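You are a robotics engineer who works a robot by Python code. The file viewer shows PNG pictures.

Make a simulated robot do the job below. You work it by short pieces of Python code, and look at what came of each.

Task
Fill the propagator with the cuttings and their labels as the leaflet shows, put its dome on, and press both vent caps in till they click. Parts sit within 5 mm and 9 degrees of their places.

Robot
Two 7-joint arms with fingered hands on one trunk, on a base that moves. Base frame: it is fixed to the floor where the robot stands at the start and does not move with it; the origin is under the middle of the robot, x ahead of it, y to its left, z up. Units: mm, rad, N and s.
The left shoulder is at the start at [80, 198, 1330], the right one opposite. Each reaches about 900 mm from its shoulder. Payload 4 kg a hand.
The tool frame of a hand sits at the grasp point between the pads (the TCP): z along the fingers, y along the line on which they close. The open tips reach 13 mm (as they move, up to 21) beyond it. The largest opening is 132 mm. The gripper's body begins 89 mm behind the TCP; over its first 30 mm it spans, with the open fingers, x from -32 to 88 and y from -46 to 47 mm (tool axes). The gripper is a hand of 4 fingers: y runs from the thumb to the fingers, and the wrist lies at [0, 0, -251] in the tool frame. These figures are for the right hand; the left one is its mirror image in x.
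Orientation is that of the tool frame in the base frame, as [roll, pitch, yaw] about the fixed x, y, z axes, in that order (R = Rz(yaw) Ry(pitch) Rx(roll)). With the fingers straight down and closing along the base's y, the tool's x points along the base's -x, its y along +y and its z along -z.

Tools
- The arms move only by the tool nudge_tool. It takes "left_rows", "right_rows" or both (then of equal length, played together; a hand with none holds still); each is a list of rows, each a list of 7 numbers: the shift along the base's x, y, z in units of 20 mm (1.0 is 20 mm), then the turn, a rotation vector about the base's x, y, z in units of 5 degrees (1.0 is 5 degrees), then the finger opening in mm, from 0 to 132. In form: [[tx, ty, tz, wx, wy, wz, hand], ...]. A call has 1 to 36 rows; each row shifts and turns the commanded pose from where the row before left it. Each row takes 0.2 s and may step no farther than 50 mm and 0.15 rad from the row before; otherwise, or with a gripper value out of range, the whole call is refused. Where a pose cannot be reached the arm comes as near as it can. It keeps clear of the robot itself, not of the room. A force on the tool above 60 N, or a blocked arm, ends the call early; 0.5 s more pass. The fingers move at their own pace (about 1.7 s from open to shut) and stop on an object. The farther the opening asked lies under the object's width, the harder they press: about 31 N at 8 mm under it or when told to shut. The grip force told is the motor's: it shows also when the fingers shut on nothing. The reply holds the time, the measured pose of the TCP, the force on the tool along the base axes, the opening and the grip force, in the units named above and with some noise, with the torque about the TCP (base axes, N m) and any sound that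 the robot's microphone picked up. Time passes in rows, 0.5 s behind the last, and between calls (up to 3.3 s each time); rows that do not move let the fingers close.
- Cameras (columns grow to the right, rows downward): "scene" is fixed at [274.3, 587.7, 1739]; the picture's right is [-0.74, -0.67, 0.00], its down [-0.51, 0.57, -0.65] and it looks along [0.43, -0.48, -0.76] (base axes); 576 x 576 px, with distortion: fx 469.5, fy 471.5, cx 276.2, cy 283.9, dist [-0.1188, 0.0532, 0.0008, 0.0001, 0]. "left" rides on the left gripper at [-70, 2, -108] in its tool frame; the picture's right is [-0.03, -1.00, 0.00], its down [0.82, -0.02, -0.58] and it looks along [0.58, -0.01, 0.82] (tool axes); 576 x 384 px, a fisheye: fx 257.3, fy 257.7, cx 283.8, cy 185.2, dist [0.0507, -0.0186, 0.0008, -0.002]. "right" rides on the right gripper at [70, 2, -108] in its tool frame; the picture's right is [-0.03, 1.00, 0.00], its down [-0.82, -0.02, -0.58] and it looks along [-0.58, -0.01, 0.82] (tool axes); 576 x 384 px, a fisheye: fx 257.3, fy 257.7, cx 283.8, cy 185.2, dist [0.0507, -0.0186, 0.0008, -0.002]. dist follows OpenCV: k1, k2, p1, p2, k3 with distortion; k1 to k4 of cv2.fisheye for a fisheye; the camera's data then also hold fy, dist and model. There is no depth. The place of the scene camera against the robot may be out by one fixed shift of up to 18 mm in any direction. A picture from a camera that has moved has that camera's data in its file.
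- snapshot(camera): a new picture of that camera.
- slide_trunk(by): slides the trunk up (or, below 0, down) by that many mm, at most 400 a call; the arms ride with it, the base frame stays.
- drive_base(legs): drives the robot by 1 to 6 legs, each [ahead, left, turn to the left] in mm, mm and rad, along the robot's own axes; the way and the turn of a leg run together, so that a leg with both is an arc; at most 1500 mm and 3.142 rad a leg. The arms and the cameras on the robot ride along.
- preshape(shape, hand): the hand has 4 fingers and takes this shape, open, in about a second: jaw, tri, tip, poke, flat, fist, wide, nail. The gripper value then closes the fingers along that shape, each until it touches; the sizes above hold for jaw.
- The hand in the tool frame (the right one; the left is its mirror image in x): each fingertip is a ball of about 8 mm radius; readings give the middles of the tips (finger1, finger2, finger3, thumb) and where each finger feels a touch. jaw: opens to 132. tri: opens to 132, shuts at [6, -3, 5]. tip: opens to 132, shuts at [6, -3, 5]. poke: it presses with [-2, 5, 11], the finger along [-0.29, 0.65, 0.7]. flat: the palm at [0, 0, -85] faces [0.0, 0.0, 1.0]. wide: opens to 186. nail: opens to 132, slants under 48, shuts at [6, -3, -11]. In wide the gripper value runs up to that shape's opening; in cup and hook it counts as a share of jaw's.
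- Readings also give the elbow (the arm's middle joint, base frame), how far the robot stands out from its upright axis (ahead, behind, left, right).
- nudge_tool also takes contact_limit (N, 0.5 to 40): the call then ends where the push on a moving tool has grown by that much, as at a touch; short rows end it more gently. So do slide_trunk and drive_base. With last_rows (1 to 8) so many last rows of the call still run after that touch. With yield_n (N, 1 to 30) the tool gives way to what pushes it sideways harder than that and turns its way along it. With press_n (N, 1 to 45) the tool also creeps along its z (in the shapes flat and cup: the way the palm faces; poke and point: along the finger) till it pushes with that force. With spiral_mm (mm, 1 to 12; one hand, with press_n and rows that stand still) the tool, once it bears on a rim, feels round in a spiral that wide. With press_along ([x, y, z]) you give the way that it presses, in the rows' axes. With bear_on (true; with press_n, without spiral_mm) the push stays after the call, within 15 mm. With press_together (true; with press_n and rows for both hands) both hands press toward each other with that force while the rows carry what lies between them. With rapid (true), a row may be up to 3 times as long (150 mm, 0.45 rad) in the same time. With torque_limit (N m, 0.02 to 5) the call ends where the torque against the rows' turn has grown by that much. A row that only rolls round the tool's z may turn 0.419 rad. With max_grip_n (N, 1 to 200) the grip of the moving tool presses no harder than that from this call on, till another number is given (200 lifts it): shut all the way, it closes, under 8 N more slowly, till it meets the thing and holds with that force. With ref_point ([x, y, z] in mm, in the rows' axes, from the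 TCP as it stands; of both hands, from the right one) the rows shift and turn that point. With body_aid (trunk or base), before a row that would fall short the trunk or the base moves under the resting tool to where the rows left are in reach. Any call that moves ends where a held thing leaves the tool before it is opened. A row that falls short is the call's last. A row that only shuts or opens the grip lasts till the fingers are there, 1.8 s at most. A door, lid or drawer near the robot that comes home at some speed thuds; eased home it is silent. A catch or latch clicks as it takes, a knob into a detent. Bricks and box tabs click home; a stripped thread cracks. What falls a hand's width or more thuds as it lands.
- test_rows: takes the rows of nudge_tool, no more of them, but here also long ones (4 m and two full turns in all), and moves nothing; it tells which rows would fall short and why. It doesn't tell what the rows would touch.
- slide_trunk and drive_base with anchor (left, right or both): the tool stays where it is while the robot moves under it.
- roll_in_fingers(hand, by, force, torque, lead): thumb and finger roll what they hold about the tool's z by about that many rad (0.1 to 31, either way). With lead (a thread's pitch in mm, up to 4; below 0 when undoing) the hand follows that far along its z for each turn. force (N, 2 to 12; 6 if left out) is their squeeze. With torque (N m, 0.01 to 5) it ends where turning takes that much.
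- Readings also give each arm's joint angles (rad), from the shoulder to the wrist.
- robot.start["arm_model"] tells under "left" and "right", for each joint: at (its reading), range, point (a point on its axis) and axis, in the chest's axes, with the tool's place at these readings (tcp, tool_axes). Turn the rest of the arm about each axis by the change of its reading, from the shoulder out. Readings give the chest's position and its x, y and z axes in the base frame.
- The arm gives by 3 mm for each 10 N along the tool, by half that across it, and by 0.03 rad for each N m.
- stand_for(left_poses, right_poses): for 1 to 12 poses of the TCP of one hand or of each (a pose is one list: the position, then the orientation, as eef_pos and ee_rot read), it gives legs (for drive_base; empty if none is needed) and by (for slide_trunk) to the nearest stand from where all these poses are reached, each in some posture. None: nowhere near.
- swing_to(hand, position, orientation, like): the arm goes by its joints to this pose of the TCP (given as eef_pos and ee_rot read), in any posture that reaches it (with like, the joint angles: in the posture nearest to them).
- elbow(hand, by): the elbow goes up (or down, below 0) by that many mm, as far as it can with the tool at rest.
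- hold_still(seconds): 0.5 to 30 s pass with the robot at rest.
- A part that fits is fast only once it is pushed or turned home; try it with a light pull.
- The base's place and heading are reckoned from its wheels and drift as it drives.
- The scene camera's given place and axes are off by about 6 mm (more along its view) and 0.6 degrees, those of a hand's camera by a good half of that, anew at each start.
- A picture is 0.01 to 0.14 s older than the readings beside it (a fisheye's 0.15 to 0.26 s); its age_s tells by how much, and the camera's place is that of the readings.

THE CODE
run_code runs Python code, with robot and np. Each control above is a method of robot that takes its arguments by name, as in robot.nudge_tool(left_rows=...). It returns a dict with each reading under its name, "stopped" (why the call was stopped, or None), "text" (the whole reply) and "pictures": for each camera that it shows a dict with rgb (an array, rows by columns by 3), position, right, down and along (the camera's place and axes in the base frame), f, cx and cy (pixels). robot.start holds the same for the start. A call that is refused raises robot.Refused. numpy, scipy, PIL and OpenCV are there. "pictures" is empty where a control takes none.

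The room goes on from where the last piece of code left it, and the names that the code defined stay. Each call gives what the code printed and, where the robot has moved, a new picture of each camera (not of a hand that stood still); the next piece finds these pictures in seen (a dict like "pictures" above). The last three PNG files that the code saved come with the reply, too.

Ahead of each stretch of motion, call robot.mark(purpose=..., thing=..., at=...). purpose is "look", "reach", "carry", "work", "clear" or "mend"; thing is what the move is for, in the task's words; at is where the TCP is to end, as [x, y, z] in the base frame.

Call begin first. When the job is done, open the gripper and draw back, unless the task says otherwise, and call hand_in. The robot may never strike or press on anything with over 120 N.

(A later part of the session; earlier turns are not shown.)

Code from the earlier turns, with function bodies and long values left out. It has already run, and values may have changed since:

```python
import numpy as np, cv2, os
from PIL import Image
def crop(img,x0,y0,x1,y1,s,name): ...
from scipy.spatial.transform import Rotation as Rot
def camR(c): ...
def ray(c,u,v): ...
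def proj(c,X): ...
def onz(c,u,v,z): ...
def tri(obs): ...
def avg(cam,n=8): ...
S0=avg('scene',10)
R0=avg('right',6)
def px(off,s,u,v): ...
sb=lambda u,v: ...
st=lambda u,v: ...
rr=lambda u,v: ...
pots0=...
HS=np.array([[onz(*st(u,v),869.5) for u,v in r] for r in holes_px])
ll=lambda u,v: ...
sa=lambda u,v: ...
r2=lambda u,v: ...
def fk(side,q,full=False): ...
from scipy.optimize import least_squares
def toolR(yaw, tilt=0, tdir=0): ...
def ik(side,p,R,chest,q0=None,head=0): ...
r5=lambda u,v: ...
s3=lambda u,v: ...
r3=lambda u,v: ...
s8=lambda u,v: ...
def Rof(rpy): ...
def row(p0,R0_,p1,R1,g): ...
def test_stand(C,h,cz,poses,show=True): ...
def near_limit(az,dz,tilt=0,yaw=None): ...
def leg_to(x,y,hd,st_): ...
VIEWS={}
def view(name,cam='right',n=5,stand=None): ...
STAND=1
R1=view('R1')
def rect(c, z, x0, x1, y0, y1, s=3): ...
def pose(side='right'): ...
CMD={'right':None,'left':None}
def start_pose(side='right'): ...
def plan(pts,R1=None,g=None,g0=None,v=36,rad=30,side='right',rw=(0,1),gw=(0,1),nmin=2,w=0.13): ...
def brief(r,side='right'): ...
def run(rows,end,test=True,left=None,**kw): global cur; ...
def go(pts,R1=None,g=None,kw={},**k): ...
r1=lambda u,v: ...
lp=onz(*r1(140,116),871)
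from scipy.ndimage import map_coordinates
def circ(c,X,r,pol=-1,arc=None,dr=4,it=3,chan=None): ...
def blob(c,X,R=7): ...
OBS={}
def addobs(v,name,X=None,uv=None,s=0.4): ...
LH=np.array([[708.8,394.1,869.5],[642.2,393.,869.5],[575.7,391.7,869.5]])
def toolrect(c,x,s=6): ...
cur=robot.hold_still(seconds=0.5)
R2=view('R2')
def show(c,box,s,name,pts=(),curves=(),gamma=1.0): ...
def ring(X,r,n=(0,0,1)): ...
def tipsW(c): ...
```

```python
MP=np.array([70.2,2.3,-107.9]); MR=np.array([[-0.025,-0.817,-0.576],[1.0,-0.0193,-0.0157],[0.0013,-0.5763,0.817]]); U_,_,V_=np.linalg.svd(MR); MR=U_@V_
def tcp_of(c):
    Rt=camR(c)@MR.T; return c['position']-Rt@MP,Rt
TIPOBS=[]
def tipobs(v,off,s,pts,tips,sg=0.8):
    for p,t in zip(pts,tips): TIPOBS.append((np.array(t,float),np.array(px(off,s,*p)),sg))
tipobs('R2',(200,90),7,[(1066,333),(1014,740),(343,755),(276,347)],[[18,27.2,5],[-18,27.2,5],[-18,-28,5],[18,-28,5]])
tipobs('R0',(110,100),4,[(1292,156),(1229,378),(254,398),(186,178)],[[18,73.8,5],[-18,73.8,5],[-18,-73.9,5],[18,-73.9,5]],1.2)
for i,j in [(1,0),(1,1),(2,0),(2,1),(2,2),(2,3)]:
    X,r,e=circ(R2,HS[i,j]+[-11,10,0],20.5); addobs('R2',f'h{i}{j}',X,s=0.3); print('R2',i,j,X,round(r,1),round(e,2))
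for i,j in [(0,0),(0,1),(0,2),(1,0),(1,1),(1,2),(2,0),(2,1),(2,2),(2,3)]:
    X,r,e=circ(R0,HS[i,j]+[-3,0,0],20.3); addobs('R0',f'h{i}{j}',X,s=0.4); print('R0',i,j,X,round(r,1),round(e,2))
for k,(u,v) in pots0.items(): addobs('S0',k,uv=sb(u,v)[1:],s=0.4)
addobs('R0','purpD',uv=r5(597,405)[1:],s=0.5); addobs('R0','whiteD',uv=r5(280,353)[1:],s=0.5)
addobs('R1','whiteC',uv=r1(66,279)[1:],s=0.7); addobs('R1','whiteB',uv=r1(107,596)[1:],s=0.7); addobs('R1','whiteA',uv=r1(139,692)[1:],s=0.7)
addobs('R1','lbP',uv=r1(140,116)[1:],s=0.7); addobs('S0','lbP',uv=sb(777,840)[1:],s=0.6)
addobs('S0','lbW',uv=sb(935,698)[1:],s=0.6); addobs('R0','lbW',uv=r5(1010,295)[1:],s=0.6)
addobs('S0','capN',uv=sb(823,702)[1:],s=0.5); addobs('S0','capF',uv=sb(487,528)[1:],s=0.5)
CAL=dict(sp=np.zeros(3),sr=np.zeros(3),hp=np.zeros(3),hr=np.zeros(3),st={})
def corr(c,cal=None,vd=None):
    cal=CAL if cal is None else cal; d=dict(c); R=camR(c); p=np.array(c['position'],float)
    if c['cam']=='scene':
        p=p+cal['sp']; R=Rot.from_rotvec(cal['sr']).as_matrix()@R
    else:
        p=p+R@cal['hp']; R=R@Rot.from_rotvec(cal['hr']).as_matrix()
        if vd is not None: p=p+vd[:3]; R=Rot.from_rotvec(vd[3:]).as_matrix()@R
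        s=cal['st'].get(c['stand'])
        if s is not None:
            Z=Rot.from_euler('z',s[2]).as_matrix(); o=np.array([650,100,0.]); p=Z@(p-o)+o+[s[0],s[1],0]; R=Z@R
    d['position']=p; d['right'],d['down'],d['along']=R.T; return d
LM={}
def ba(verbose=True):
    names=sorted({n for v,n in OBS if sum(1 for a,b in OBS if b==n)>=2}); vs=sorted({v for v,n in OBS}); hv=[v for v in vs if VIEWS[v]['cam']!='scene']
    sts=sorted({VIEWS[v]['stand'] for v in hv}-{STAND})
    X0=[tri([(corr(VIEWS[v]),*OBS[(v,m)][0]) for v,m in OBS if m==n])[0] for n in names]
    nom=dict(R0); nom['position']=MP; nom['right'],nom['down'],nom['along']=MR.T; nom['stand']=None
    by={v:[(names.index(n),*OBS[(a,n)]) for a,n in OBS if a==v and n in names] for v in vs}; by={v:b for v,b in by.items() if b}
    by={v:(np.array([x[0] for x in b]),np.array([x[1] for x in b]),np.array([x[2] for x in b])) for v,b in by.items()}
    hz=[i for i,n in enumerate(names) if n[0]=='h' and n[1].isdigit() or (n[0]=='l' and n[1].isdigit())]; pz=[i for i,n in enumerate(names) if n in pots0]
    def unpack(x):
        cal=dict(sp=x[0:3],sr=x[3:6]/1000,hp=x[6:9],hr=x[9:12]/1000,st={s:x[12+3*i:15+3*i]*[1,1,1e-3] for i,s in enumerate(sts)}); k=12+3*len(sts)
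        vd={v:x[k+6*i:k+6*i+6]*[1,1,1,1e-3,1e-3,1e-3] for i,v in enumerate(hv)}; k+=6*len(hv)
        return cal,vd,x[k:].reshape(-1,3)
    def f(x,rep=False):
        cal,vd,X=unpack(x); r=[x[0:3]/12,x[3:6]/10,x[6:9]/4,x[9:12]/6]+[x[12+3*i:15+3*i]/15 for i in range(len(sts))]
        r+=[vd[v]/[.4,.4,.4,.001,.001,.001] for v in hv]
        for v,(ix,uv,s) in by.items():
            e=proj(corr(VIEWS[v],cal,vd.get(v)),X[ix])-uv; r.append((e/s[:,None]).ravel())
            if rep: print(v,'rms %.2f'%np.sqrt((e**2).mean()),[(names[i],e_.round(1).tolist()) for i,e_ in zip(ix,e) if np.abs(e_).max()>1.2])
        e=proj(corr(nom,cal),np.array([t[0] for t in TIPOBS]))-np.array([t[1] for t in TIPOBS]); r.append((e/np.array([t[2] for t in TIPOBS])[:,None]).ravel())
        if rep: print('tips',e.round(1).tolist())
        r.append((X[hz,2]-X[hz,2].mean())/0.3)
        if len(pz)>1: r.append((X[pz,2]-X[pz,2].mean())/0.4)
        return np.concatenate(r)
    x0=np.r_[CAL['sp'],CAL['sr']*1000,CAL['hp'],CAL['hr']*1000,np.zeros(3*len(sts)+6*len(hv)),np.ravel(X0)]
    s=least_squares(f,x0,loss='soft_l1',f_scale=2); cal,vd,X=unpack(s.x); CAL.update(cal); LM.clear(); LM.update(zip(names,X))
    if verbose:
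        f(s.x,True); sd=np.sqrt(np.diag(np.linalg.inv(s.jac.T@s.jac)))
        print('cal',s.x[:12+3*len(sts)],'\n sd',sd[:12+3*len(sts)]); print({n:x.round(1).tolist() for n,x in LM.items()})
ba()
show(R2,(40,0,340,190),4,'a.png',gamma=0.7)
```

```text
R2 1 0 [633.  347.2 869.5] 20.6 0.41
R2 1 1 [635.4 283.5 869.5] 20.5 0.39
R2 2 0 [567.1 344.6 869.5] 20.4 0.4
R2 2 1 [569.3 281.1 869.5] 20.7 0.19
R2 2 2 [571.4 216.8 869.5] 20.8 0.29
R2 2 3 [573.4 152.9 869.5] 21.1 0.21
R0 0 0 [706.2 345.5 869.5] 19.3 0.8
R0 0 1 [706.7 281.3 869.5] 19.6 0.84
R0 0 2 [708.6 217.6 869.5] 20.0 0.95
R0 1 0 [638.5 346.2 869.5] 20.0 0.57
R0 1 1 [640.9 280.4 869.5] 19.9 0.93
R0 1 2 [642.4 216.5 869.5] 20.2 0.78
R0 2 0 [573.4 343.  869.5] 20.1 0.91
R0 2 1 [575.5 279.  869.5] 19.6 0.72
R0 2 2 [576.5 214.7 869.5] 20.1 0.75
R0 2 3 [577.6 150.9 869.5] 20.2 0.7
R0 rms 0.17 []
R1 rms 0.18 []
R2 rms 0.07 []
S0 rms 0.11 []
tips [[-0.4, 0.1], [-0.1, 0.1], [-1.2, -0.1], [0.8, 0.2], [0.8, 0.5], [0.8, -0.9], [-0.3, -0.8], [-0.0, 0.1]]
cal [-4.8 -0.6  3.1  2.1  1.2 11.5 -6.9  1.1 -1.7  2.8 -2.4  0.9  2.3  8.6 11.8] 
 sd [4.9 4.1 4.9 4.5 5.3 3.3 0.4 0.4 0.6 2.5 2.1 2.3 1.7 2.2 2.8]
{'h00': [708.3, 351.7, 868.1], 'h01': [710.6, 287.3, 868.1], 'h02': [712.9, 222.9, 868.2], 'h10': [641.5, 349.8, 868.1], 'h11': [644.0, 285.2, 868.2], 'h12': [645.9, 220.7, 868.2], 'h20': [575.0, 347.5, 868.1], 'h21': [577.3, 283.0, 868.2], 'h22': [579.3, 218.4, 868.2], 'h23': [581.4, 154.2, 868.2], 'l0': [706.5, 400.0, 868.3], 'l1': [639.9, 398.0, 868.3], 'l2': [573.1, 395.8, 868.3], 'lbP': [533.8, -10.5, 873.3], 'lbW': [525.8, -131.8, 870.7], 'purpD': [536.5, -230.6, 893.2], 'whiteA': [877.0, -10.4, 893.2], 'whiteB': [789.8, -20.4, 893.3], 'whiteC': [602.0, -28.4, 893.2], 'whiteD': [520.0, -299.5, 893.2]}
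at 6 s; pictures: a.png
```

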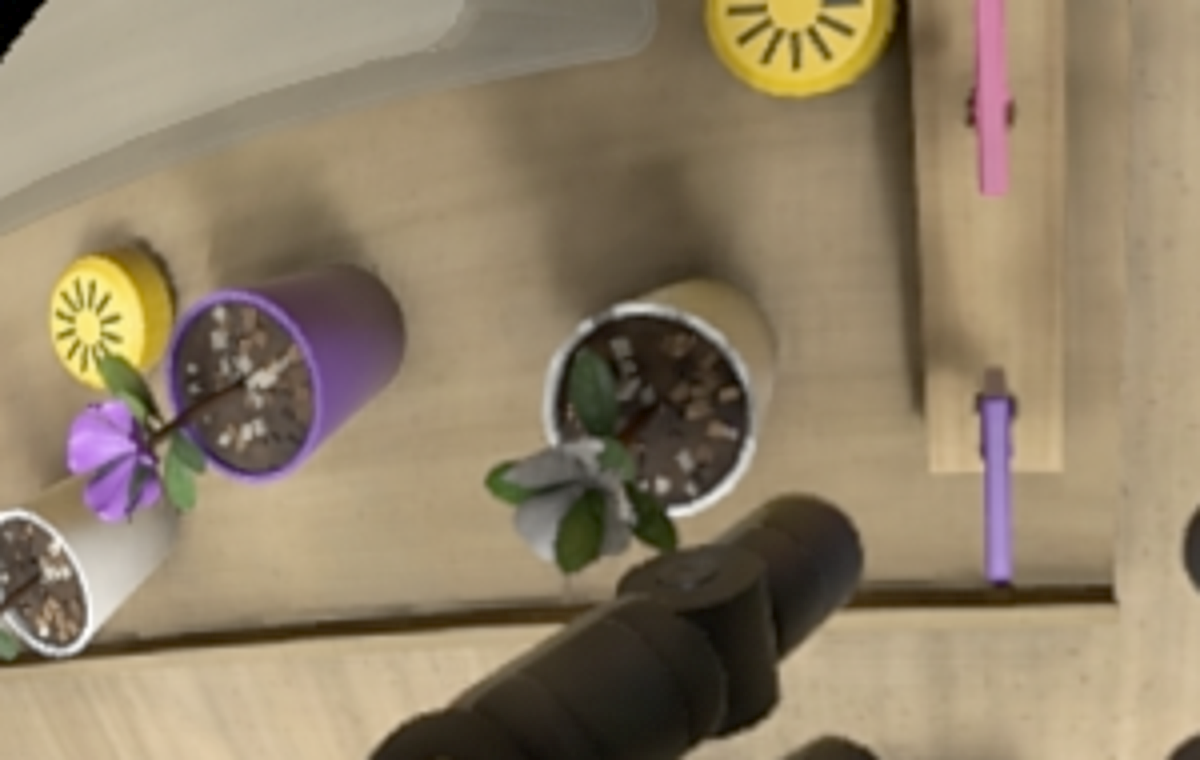

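```python
q2=lambda u,v:px((40,0),4,u,v)
addobs('R2','whiteC',uv=q2(652,410),s=0.5); addobs('R2','purpC',uv=q2(246,385),s=0.5); addobs('R2','capF',uv=q2(92,322),s=0.6); addobs('R2','capN',uv=q2(797,8),s=0.7)
addobs('R2','lbP',uv=q2(996,406),s=0.6); addobs('R2','lbK',uv=q2(991,110),s=0.6); addobs('S0','lbK',uv=sb(858,768)[1:],s=0.6)
addobs('S0','lbWt',uv=sb(984,597)[1:],s=0.6); addobs('R0','lbWt',uv=r5(990,487)[1:],s=0.6)
ba()
c=corr(R2); c0=corr(R0)
for z in (928,930,932):
    a,b=onz(c,*px((200,90),7,622,66),z),onz(c,*px((200,90),7,628,388),z); print(z,a,b,(a+b)/2,np.linalg.norm(a-b),np.degrees(np.arctan2(*(b-a)[[0,1]])), 'pink end',onz(c,*q2(993,194),z))
# plate in its own plane, from the start picture
def planerect(c,O,ex,ey,w,h,s=10):
    a=np.arange(w[0],w[1],1/s); b=np.arange(h[1],h[0],-1/s); B,A=np.meshgrid(b,a,indexing='ij')
    X=np.array(O)+A[...,None]*np.array(ex)+B[...,None]*np.array(ey); uv=proj(c,X).astype(np.float32)
    im=cv2.remap(c['rgb'],uv[...,0],uv[...,1],cv2.INTER_CUBIC); im=(255*(im/255.)**0.7).astype(np.uint8)
    for t in range(int(np.ceil(h[0]/10))*10,int(h[1]),10):
        y=int((h[1]-t)*s); cv2.line(im,(0,y),(25,y),(255,0,0),1); cv2.putText(im,str(t),(28,y+4),0,0.45,(255,0,0),1)
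    for t in range(int(np.ceil(w[0]/10))*10,int(w[1]),10):
        x=int((t-w[0])*s); cv2.line(im,(x,0),(x,20),(255,0,0),1); cv2.putText(im,str(t),(x-8,33),0,0.45,(255,0,0),1)
    return im
e=np.array([0.06,1,0]);e/=np.linalg.norm(e)
Image.fromarray(np.hstack([planerect(c0,[*LM['lbW'][:2],0],-e,[0,0,1],(-30,30),(850,945)),planerect(corr(R1),[*LM['lbP'][:2],0],-e,[0,0,1],(-30,30),(850,945))])).save('a.png')
print(tcp_of(R2)[0])
```

```text
R0 rms 0.17 []
R1 rms 0.18 []
R2 rms 0.14 []
S0 rms 0.21 []
tips [[-0.4, 0.1], [-0.1, 0.1], [-1.2, -0.0], [0.8, 0.2], [0.7, 0.4], [0.9, -1.0], [-0.2, -0.8], [0.0, 0.2]]
cal [-1.8  0.8  2.9  1.3  3.5  8.4 -6.9  1.2 -1.7  3.7 -2.5  1.2  2.1  9.  10. ] 
 sd [4.3 4.  4.7 4.5 4.8 2.9 0.4 0.4 0.6 2.3 2.  2.1 1.4 1.8 2.7]
{'capF': [758.8, -75.8, 865.5], 'capN': [565.1, -98.1, 865.0], 'h00': [708.1, 351.3, 868.0], 'h01': [710.2, 286.9, 868.0], 'h02': [712.4, 222.5, 868.1], 'h10': [641.4, 349.5, 868.0], 'h11': [643.8, 285.0, 868.1], 'h12': [645.5, 220.5, 868.1], 'h20': [575.0, 347.4, 868.0], 'h21': [577.2, 282.9, 868.1], 'h22': [579.1, 218.3, 868.1], 'h23': [581.2, 154.1, 868.1], 'l0': [706.4, 399.5, 868.2], 'l1': [639.9, 397.7, 868.2], 'l2': [573.2, 395.6, 868.2], 'lbK': [530.0, -73.0, 869.1], 'lbP': [534.5, -12.6, 871.0], 'lbW': [524.5, -131.5, 871.1], 'lbWt': [524.8, -151.2, 929.8], 'purpC': [690.3, -50.3, 894.0], 'purpD': [534.7, -230.0, 893.9], 'whiteA': [874.7, -10.1, 894.0], 'whiteB': [787.9, -19.9, 894.0], 'whiteC': [599.7, -26.9, 894.1], 'whiteD': [518.0, -298.7, 894.0]}
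928 [534.2 -30.9 928. ] [536.4   0.4 928. ] [535.3 -15.3 928. ] 31.371801843557048 4.027561714745616 pink end [531.7 -61.5 928. ]
930 [534.2 -31.5 930. ] [536.3  -0.6 930. ] [535.3 -16.1 930. ] 30.96321844955975 4.027561714745635 pink end [531.7 -61.7 930. ]
932 [534.2 -32.1 932. ] [536.3  -1.6 932. ] [535.2 -16.8 932. ] 30.554635055562454 4.027561714745441 pink end [531.8 -61.9 932. ]
[532.8  -4.4 971.8]
at 6 s; pictures: a.png
```

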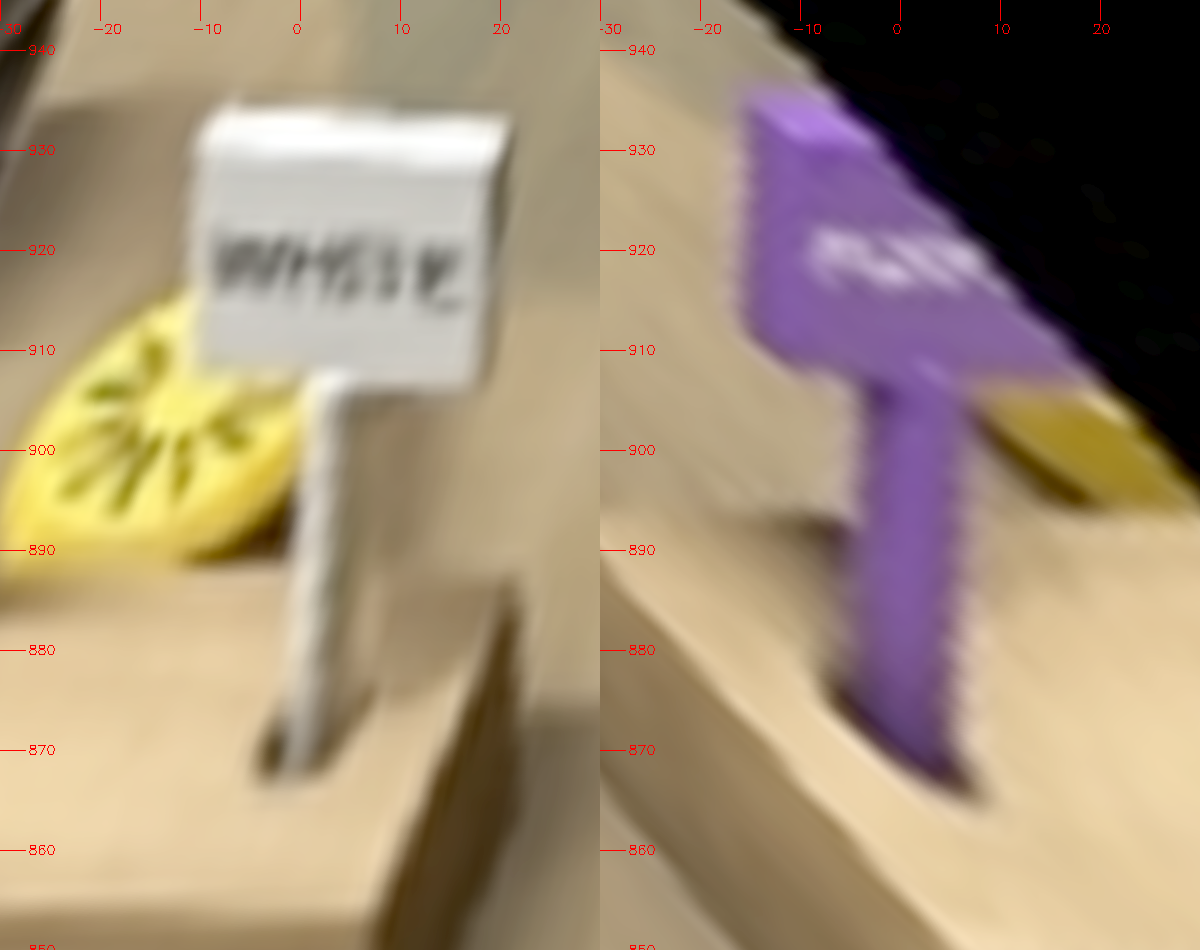

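```python
def sync():
    c=robot.snapshot(camera='right')['pictures']['right']; CMD['right']=tcp_of(c); return CMD['right']
def still(g,n=1,**kw):
    p,R=start_pose(); return run([[0,0,0,0,0,0,float(g)]]*n,(p,R,g),test=False,**kw)
print(sync()[0])
robot.mark(purpose='reach',thing='purple label',at=[535.2,-15.5,926])
go([[535.2,-15.5,948],[535.2,-15.5,926]],toolR(86),18,v=16,rad=10,gw=(0,0.4))
print(sync()[0])
R3=view('R3',n=3); show(R3,(200,90,390,240),6,'a.png',gamma=0.7)
```

```text
[532.8  -4.4 971.8]
t 7.5 stop: None pos [534.2, -14.1, 925.1] rot [3.14, -0.005, -1.642] F [-0.4, -0.8, -0.7] T [-0.04, 0.01, -0.01] gap 17.2 grip 0.0
  tips [[18.1, 16.7, 5.5], [-17.0, 15.7, 5.1], [-18.9, -16.5, 4.8], [17.5, -16.7, 5.7]] q [0.913, -0.483, 1.382, 1.04, 2.142, 2.515, -1.274] chest [9.4, 236.4, 1326.6]
  > right joints allow a turn about the tool's z of: [4.538, -1.92]
[535.7 -14.4 925.7]
at 7 s; pictures: scene, right, a.png
```

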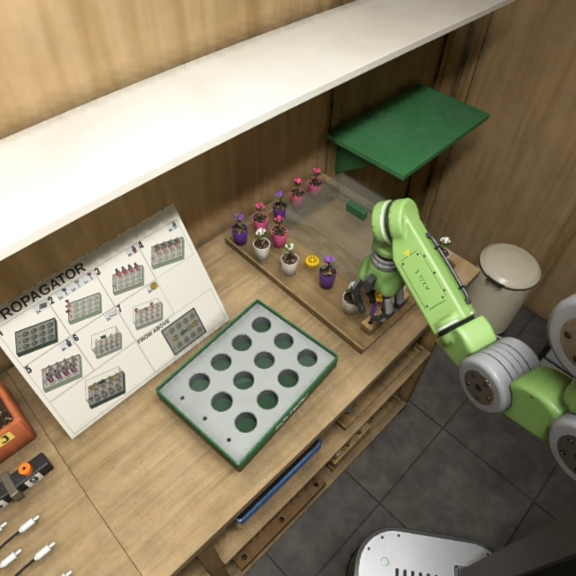

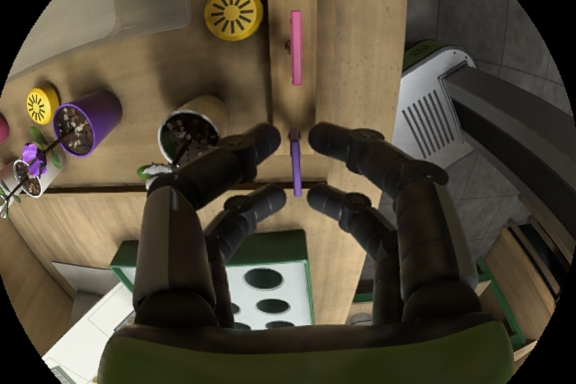

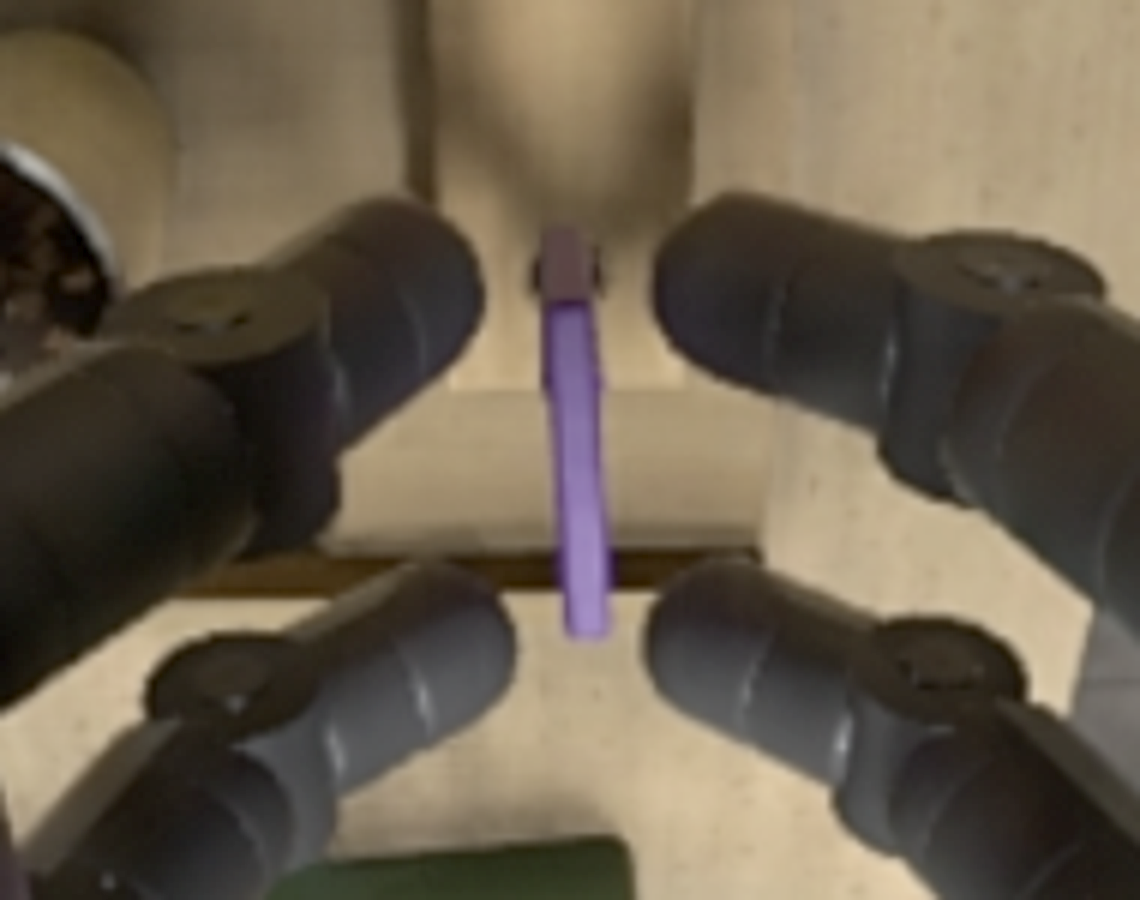

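```python
c2,c3=corr(R2),corr(R3); p,R=tcp_of(R3)
for a,b in (((622,66),(570,303)),((628,388),(587,636))):
    X,e=tri([(c2,*px((200,90),7,*a)),(c3,*px((200,90),6,*b))]); print(X,(X-p)@R,e)
    for z in (928,930): print('   ',z,(onz(c3,*px((200,90),6,*b),z)-p)@R)
```

```text
[535.  -25.  907.5] [10.6 -0.1 18.2] [array([-0.9,  0.1]), array([ 1.1, -0.1])]
    928 [20.1 -1.3 -2.3]
    930 [21.  -1.3 -4.3]
[536.6   5.8 917.1] [-20.1   0.5   8.6] [array([ 0.1, -0. ]), array([-0.1,  0. ])]
    928 [-11.8   0.1  -2.3]
    930 [-10.3  -0.   -4.3]
at 7 s; pictures: none, as the robot has not moved
```

```python
def overlay(v,box,s,name,gamma=0.7,extra=()):
    c=corr(VIEWS[v]); cu=[]; pts=[]
    for n,X in LM.items():
        if (X-c['position'])@camR(c)[:,2]<0: continue
        if n in pots0: cu.append(ring(X,22))
        elif n[0]=='h': cu.append(ring(X,21.3))
        elif n[:3]=='cap': cu.append(ring(X,17.5))
        else: pts.append(X)
    show(c,box,s,name,pts,cu+list(extra),gamma)
overlay('R3',(0,0,340,340),4,'a.png'); overlay('R2',(0,0,340,340),4,'b.png')
print(np.degrees(Rot.from_matrix(tcp_of(R3)[1]@toolR(86).T).as_rotvec()),np.degrees(Rot.from_matrix(tcp_of(R2)[1]@toolR(86).T).as_rotvec()))
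```

```text
[-0.1  0.  -0.1] [0.2 0.2 0. ]
at 7 s; pictures: a.png, b.png
```

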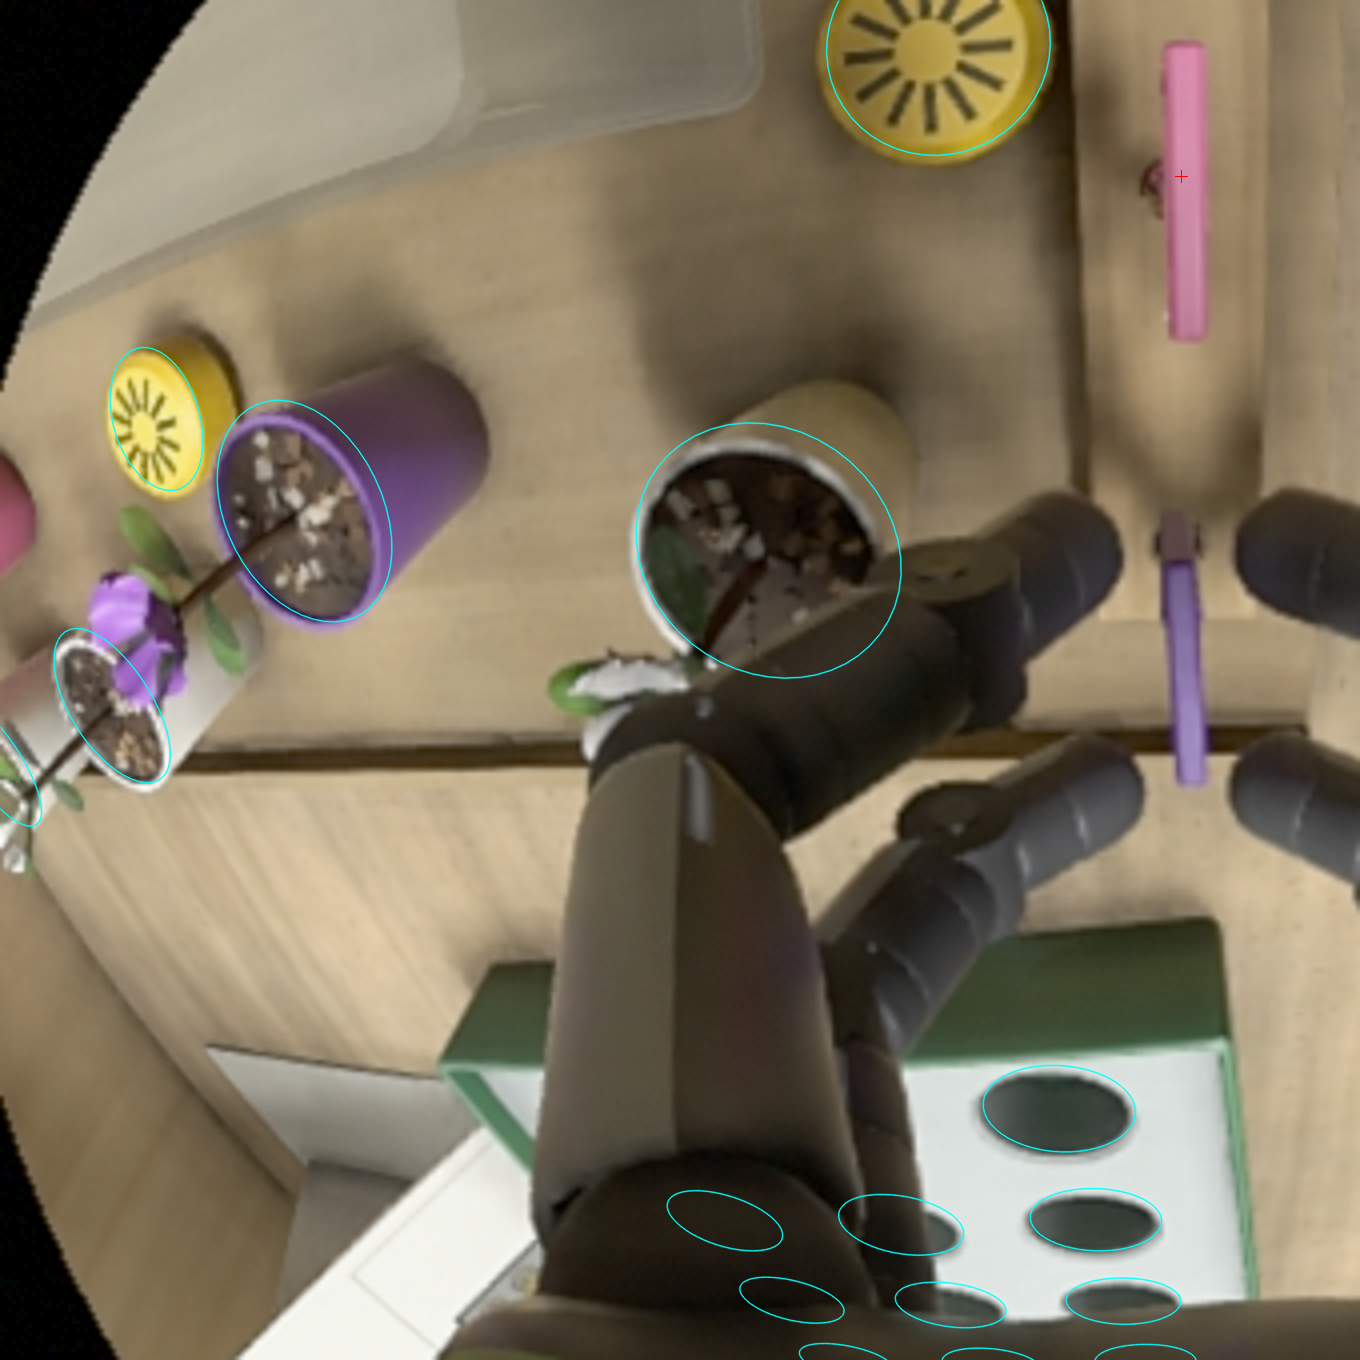

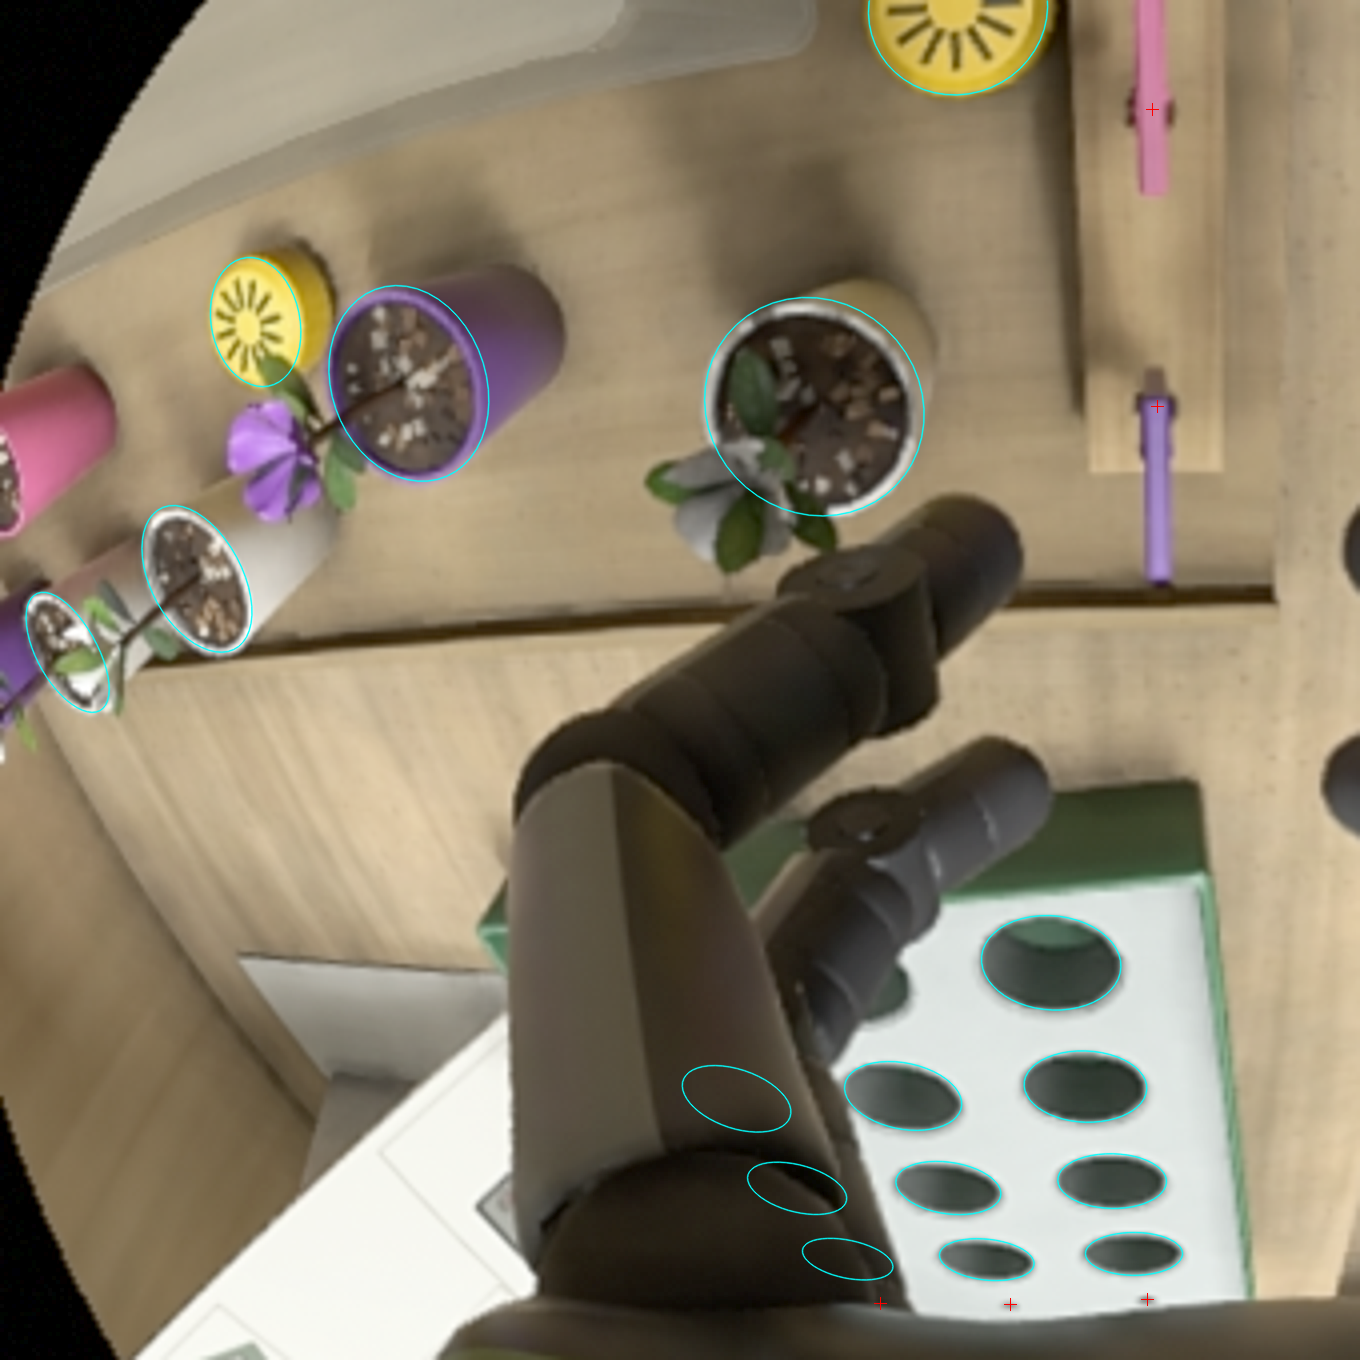

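```python
import inspect
VD={}
_corr0=corr
def ba(verbose=True,vp=0.8,vr=0.002):
    names=sorted({n for v,n in OBS if sum(1 for a,b in OBS if b==n)>=2}); vs=sorted({v for v,n in OBS if n in names}); hv=[v for v in vs if VIEWS[v]['cam']!='scene']
    sts=sorted({VIEWS[v]['stand'] for v in hv}-{STAND})
    X0=[tri([(corr(VIEWS[v]),*OBS[(v,m)][0]) for v,m in OBS if m==n])[0] for n in names]
    nom=dict(R0); nom['position']=MP; nom['right'],nom['down'],nom['along']=MR.T; nom['stand']=None
    by={v:[(names.index(n),*OBS[(a,n)]) for a,n in OBS if a==v and n in names] for v in vs}
    by={v:(np.array([x[0] for x in b]),np.array([x[1] for x in b]),np.array([x[2] for x in b])) for v,b in by.items()}
    hz=[i for i,n in enumerate(names) if n[0] in 'hl' and n[1].isdigit()]; pz=[i for i,n in enumerate(names) if n in pots0]
    def unpack(x):
        cal=dict(sp=x[0:3],sr=x[3:6]/1000,hp=x[6:9],hr=x[9:12]/1000,st={s:x[12+3*i:15+3*i]*[1,1,1e-3] for i,s in enumerate(sts)}); k=12+3*len(sts)
        vd={v:x[k+6*i:k+6*i+6]*[1,1,1,1e-3,1e-3,1e-3] for i,v in enumerate(hv)}; k+=6*len(hv)
        return cal,vd,x[k:].reshape(-1,3)
    def f(x,rep=False):
        cal,vd,X=unpack(x); r=[x[0:3]/12,x[3:6]/10,x[6:9]/4,x[9:12]/6]+[x[12+3*i:15+3*i]/15 for i in range(len(sts))]
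        r+=[vd[v]/[vp,vp,vp,vr,vr,vr] for v in hv]
        for v,(ix,uv,s) in by.items():
            e=proj(corr(VIEWS[v],cal,vd.get(v)),X[ix])-uv; r.append((e/s[:,None]).ravel())
            if rep: print(v,'rms %.2f'%np.sqrt((e**2).mean()),(vd[v]*[1,1,1,1e3,1e3,1e3] if v in vd else ''),[(names[i],e_.round(1).tolist()) for i,e_ in zip(ix,e) if np.abs(e_).max()>1.2])
        e=proj(corr(nom,cal),np.array([t[0] for t in TIPOBS]))-np.array([t[1] for t in TIPOBS]); r.append((e/np.array([t[2] for t in TIPOBS])[:,None]).ravel())
        r.append((X[hz,2]-X[hz,2].mean())/0.3)
        if len(pz)>1: r.append((X[pz,2]-X[pz,2].mean())/0.4)
        return np.concatenate(r)
    x0=np.r_[CAL['sp'],CAL['sr']*1000,CAL['hp'],CAL['hr']*1000,np.zeros(3*len(sts)+6*len(hv)),np.ravel(X0)]
    s=least_squares(f,x0,loss='soft_l1',f_scale=2); cal,vd,X=unpack(s.x); CAL.update(cal); LM.clear(); LM.update(zip(names,X)); VD.clear(); VD.update(vd)
    if verbose:
        f(s.x,True); sd=np.sqrt(np.diag(np.linalg.inv(s.jac.T@s.jac)))
        print('cal',s.x[:12+3*len(sts)],'\n sd',sd[:12+3*len(sts)]); print({n:x.round(1).tolist() for n,x in LM.items()})
def cv_(v): return corr(VIEWS[v],None,VD.get(v))
def tcpv(v):
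    p,R=tcp_of(VIEWS[v]); d=VD.get(v)
    if d is None: return p,R
    Z=Rot.from_rotvec(d[3:]).as_matrix(); c=VIEWS[v]['position']; return c+d[:3]+Z@(p-c),Z@R
q4=lambda u,v:px((0,0),4,u,v)
c3=corr(R3)
for n in ('h23','h22'):
    X,r,e=circ(c3,LM[n],21); addobs('R3',n,uv=proj(c3,X),s=0.3); print(n,X-LM[n],r,e)
addobs('R3','capN',uv=q4(927,51),s=0.4); addobs('R2','capN',uv=q4(956,7),s=0.5); addobs('R3','capF',uv=q4(146,431),s=0.5); addobs('R2','capF',uv=q4(248,324),s=0.5)
addobs('R3','purpC',uv=q4(296,520),s=0.7); addobs('R3','whiteB',uv=q4(108,714),s=0.7); addobs('R2','whiteB',uv=q4(195,580),s=0.7)
addobs('R3','blkA',uv=q4(1097,618),s=0.7); addobs('R2','blkA',uv=q4(1090,470),s=0.5); addobs('R1','blkA',uv=r1(158,163)[1:],s=0.7)
addobs('R3','trayNR',uv=q4(1228,1040),s=0.7); addobs('R2','trayNR',uv=q4(1210,874),s=0.7); addobs('R1','trayNR',uv=r1(378,245)[1:],s=0.7)
ba()
c2,c3=cv_('R2'),cv_('R3'); p,R=tcpv('R3'); print(p)
for a,b in (((1155,397),(1180,560)),((1158,580),(1192,785)),((1155,369),(1177,511)),((1153,194),(1188,340))):
    X,e=tri([(c2,*q4(*a)),(c3,*q4(*b))]); print(X,(X-p)@R,e)
```

```text
h23 [1.8 2.4 0. ] 21.15360092031413 0.19977579096163112
h22 [2.1 2.7 0. ] 20.619141696418946 0.49902184498200697
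R0 rms 0.17 [ 0.   0.  -0.2 -0.4 -0.3  0.2] []
R1 rms 0.44 [ 0.3  0.1  0.1  0.1 -0.6 -2.3] [('trayNR', [0.1, -2.3])]
R2 rms 0.23 [ 0.4  0.3  0.2  0.1 -0.   1.4] []
R3 rms 0.22 [-0.8 -0.4 -0.1 -1.1  0.7  0.9] []
S0 rms 0.23  []
cal [-1.7 -0.1  0.8  1.   2.5  8.6 -7.   1.2 -1.7  3.6 -1.7  0.9  3.1  9.9  9.5] 
 sd [4.3 4.3 5.4 4.7 4.6 3.2 0.4 0.4 0.6 2.4 2.5 2.4 1.9 2.1 3.4]
{'blkA': [550.3, 1.0, 870.6], 'capF': [758.4, -74.8, 868.1], 'capN': [565.8, -98.1, 864.6], 'h00': [707.9, 350.9, 868.7], 'h01': [710.0, 286.7, 868.7], 'h02': [712.2, 222.4, 868.8], 'h10': [641.3, 349.1, 868.8], 'h11': [643.7, 284.8, 868.8], 'h12': [645.4, 220.4, 868.8], 'h20': [575.0, 347.0, 868.7], 'h21': [577.2, 282.7, 868.8], 'h22': [579.3, 218.2, 868.8], 'h23': [581.4, 154.2, 868.8], 'l0': [706.2, 399.0, 868.9], 'l1': [639.8, 397.2, 868.9], 'l2': [573.3, 395.2, 868.9], 'lbK': [530.5, -72.6, 869.3], 'lbP': [534.8, -12.3, 871.2], 'lbW': [524.9, -130.8, 871.6], 'lbWt': [525.1, -150.4, 930.2], 'purpC': [690.4, -49.9, 894.3], 'purpD': [535.0, -229.0, 894.4], 'trayNR': [532.3, 110.6, 880.7], 'whiteA': [874.4, -9.9, 894.4], 'whiteB': [787.4, -19.2, 894.5], 'whiteC': [600.0, -26.5, 894.5], 'whiteD': [518.4, -297.5, 894.5]}
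[534.7 -14.9 925.5]
[534.7 -22.8 900.8] [ 7.8 -0.5 24.7] [array([ 0.1, -0. ]), array([-0.2,  0. ])]
[536.3   6.8 915.2] [-21.7  -0.   10.3] [array([ 1.1, -0.2]), array([-1.3,  0.2])]
[534.4 -23.6 884.3] [ 8.7 -0.3 41.2] [array([-0.,  0.]), array([ 0., -0.])]
[532.  -61.6 932.4] [46.8 -0.6 -6.8] [array([ 0.3, -0.1]), array([-0.4,  0.1])]
at 7 s; pictures: none, as the robot has not moved
```

```python
CMD['right']=(p,R)
go([[535.2,-19.2,925.5]],toolR(86,7.0,86),18,nmin=2)
still(0,1,max_grip_n=15); still(0,1)
R4=view('R4',n=3); show(R4,(200,90,390,240),6,'a.png',gamma=0.7)
```

```text
t 9.2 stop: None pos [532.7, -19.2, 926.0] rot [3.14, 0.12, -1.641] F [-0.2, -0.1, -0.5] T [-0.02, 0.0, 0.0] gap 17.1 grip 0.0
  tips [[18.1, 16.7, 5.5], [-17.5, 16.4, 4.9], [-18.9, -16.5, 4.8], [17.5, -16.7, 5.7]] q [1.0, -0.443, 1.388, 0.976, 2.222, 2.571, -1.361] chest [9.3, 236.3, 1326.5]
  > right joints allow a turn about the tool's z of: [4.538, -1.745]
t 10.3 stop: None pos [532.7, -19.1, 926.1] rot [3.138, 0.12, -1.641] F [-0.7, 0.1, -0.1] T [-0.01, 0.02, 0.0] gap 0.0 grip 10.8
  tips [[18.3, 6.4, 5.1], [-18.3, 5.3, 5.3], [-17.8, -4.2, 3.1], [19.2, -4.5, 4.7]] q [1.0, -0.443, 1.388, 0.974, 2.222, 2.571, -1.361] chest [9.3, 236.4, 1326.5]
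  > right_mean force: [0.07, -0.09, 0.14]
  > right joints allow a turn about the tool's z of: [4.538, -1.745]
t 10.8 stop: None pos [532.7, -19.4, 926.2] rot [3.14, 0.119, -1.642] F [0.5, -0.5, -0.4] T [-0.01, -0.05, -0.02] gap 0.0 grip 11.0
  tips [[18.3, 6.4, 5.1], [-18.0, 4.5, 3.8], [-18.2, -2.2, 3.6], [19.1, -4.4, 5.1]] q [1.0, -0.443, 1.388, 0.976, 2.222, 2.571, -1.361] chest [9.3, 236.3, 1326.5]
  > right_mean force: [0.14, -0.28, -0.45]
  > right joints allow a turn about the tool's z of: [4.538, -1.745]
at 11 s; pictures: scene, right, a.png
```

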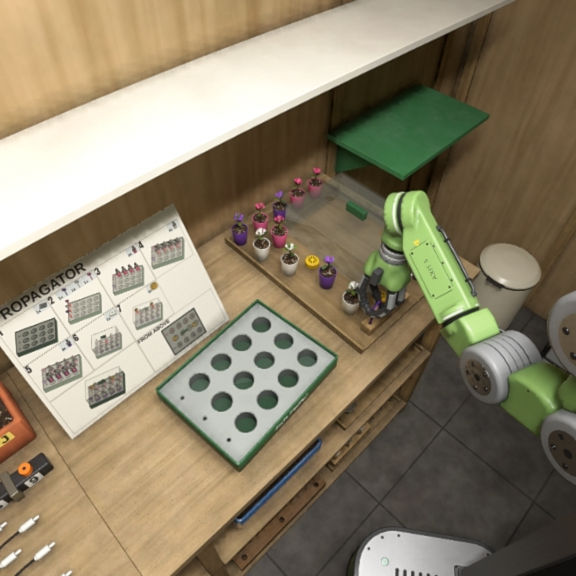

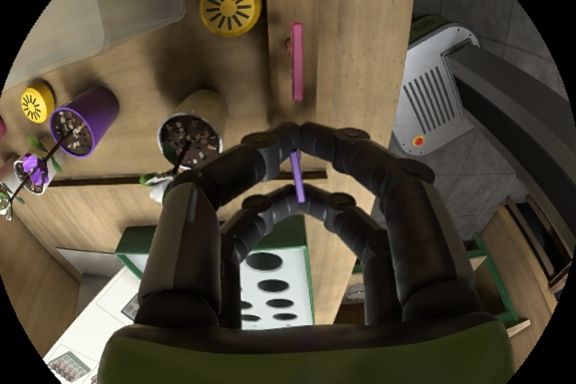

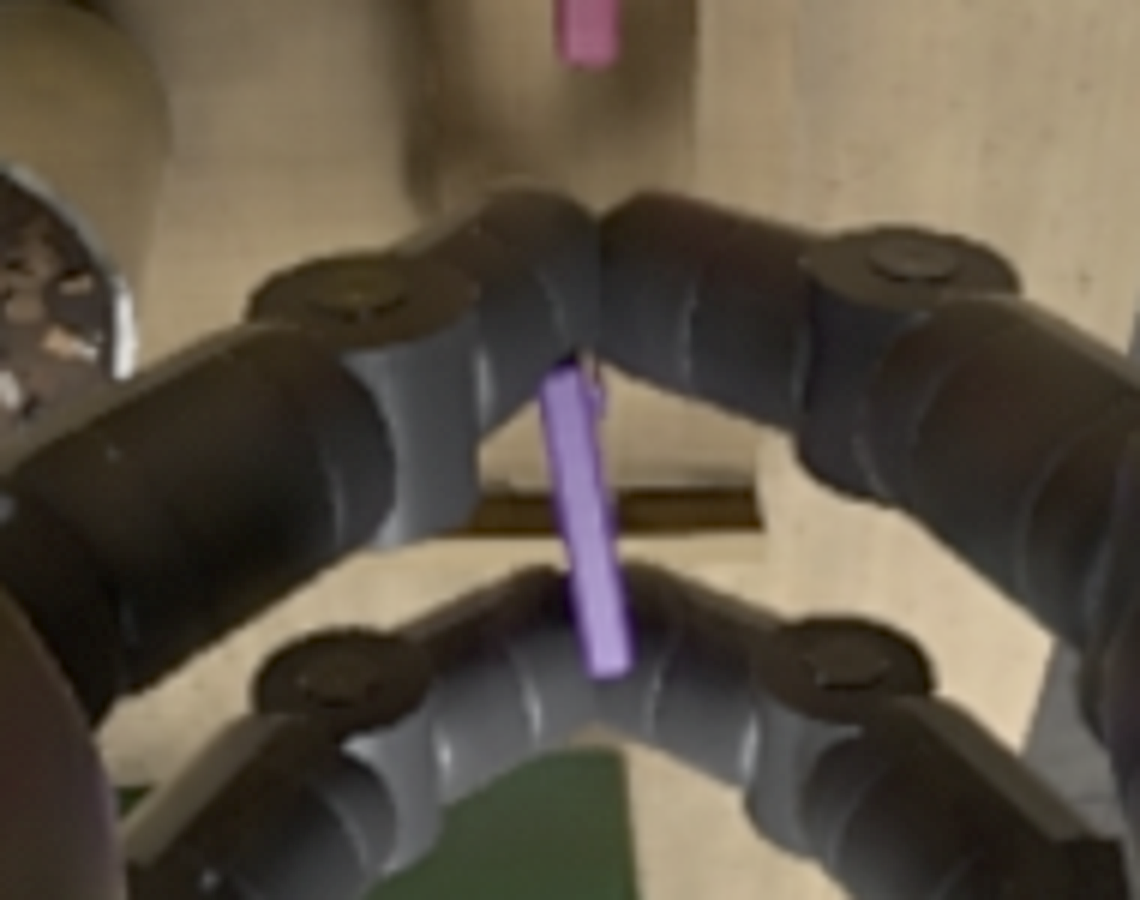

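```python
print(cur['text'])
R4['tips']=np.array(cur['right_fingertips']); c=corr(R4); p,R=tcp_of(R4)
T=R4['tips']@R.T+p
for b in ((565,365),(608,678)):
    d=ray(c,*px((200,90),6,*b))@R; o=(c['position']-p)@R
    print([o+d*(z-o[2])/d[2] for z in (-10,-5,0)])
show(c,(255,110,345,230),10,'a.png',T,[ring(t,8,t-c['position']) for t in T],0.5)
S4=view('S4','scene'); crop(S4['rgb'],335,255,425,345,12,'b.png')
```

```text
time_s: 10.8
left_eef_pos: [246.7, 542.4, 987.4]
left_ee_rot: [-3.14, -0.001, -2.575]
left_contact_force: [0.4, 0.2, 0.0]
left_mean force: [-0.05, 0.28, 0.11]
left_ft_torque: [-0.01, -0.01, -0.01]
left_finger_gap: 132.1
left_grip_force: 0.1
left_shape: jaw
left_fingertips: [[-17.9, 73.5, 5.4], [18.6, 74.2, 5.0], [18.1, -73.5, 5.3], [-18.4, -73.6, 5.1]]
left_joint angles: [-0.227, -0.932, 1.677, 1.311, 1.859, 2.848, -2.627]
left_elbow: [-25.5, 449.7, 1127.0]
right_eef_pos: [532.7, -19.4, 926.2]
right_ee_rot: [3.14, 0.119, -1.642]
right_contact_force: [0.5, -0.5, -0.4]
right_mean force: [0.14, -0.28, -0.45]
right_ft_torque: [-0.01, -0.05, -0.02]
right_finger_gap: 0.0
right_grip_force: 11.0
right_shape: jaw
right_fingertips: [[18.3, 6.4, 5.1], [-18.0, 4.5, 3.8], [-18.2, -2.2, 3.6], [19.1, -4.4, 5.1]]
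right_joint angles: [1.0, -0.443, 1.388, 0.976, 2.222, 2.571, -1.361]
right_elbow: [257.0, 77.2, 1105.6]
right joints allow a turn about the tool's z of: [4.538, -1.745]
trunk travel left (down, up): [-739.0, 101.0]
robot x, y, heading: [6.5, 236.1, 0.566]
stands out: [460.0, 275.0, 292.0, 591.0]
chest position: [9.3, 236.3, 1326.5]
chest axes: [[0.8443, 0.5359, -0.0009], [-0.5359, 0.8443, 0.0008], [0.0012, -0.0002, 1.0]]
[array([ 18.8,  -1.9, -10. ]), array([16.2, -1.8, -5. ]), array([13.6, -1.7,  0. ])]
[array([-10.4,   1.5, -10. ]), array([-14.4,   1.8,  -5. ]), array([-18.4,   2.1,  -0. ])]
at 11 s; pictures: a.png, b.png
```

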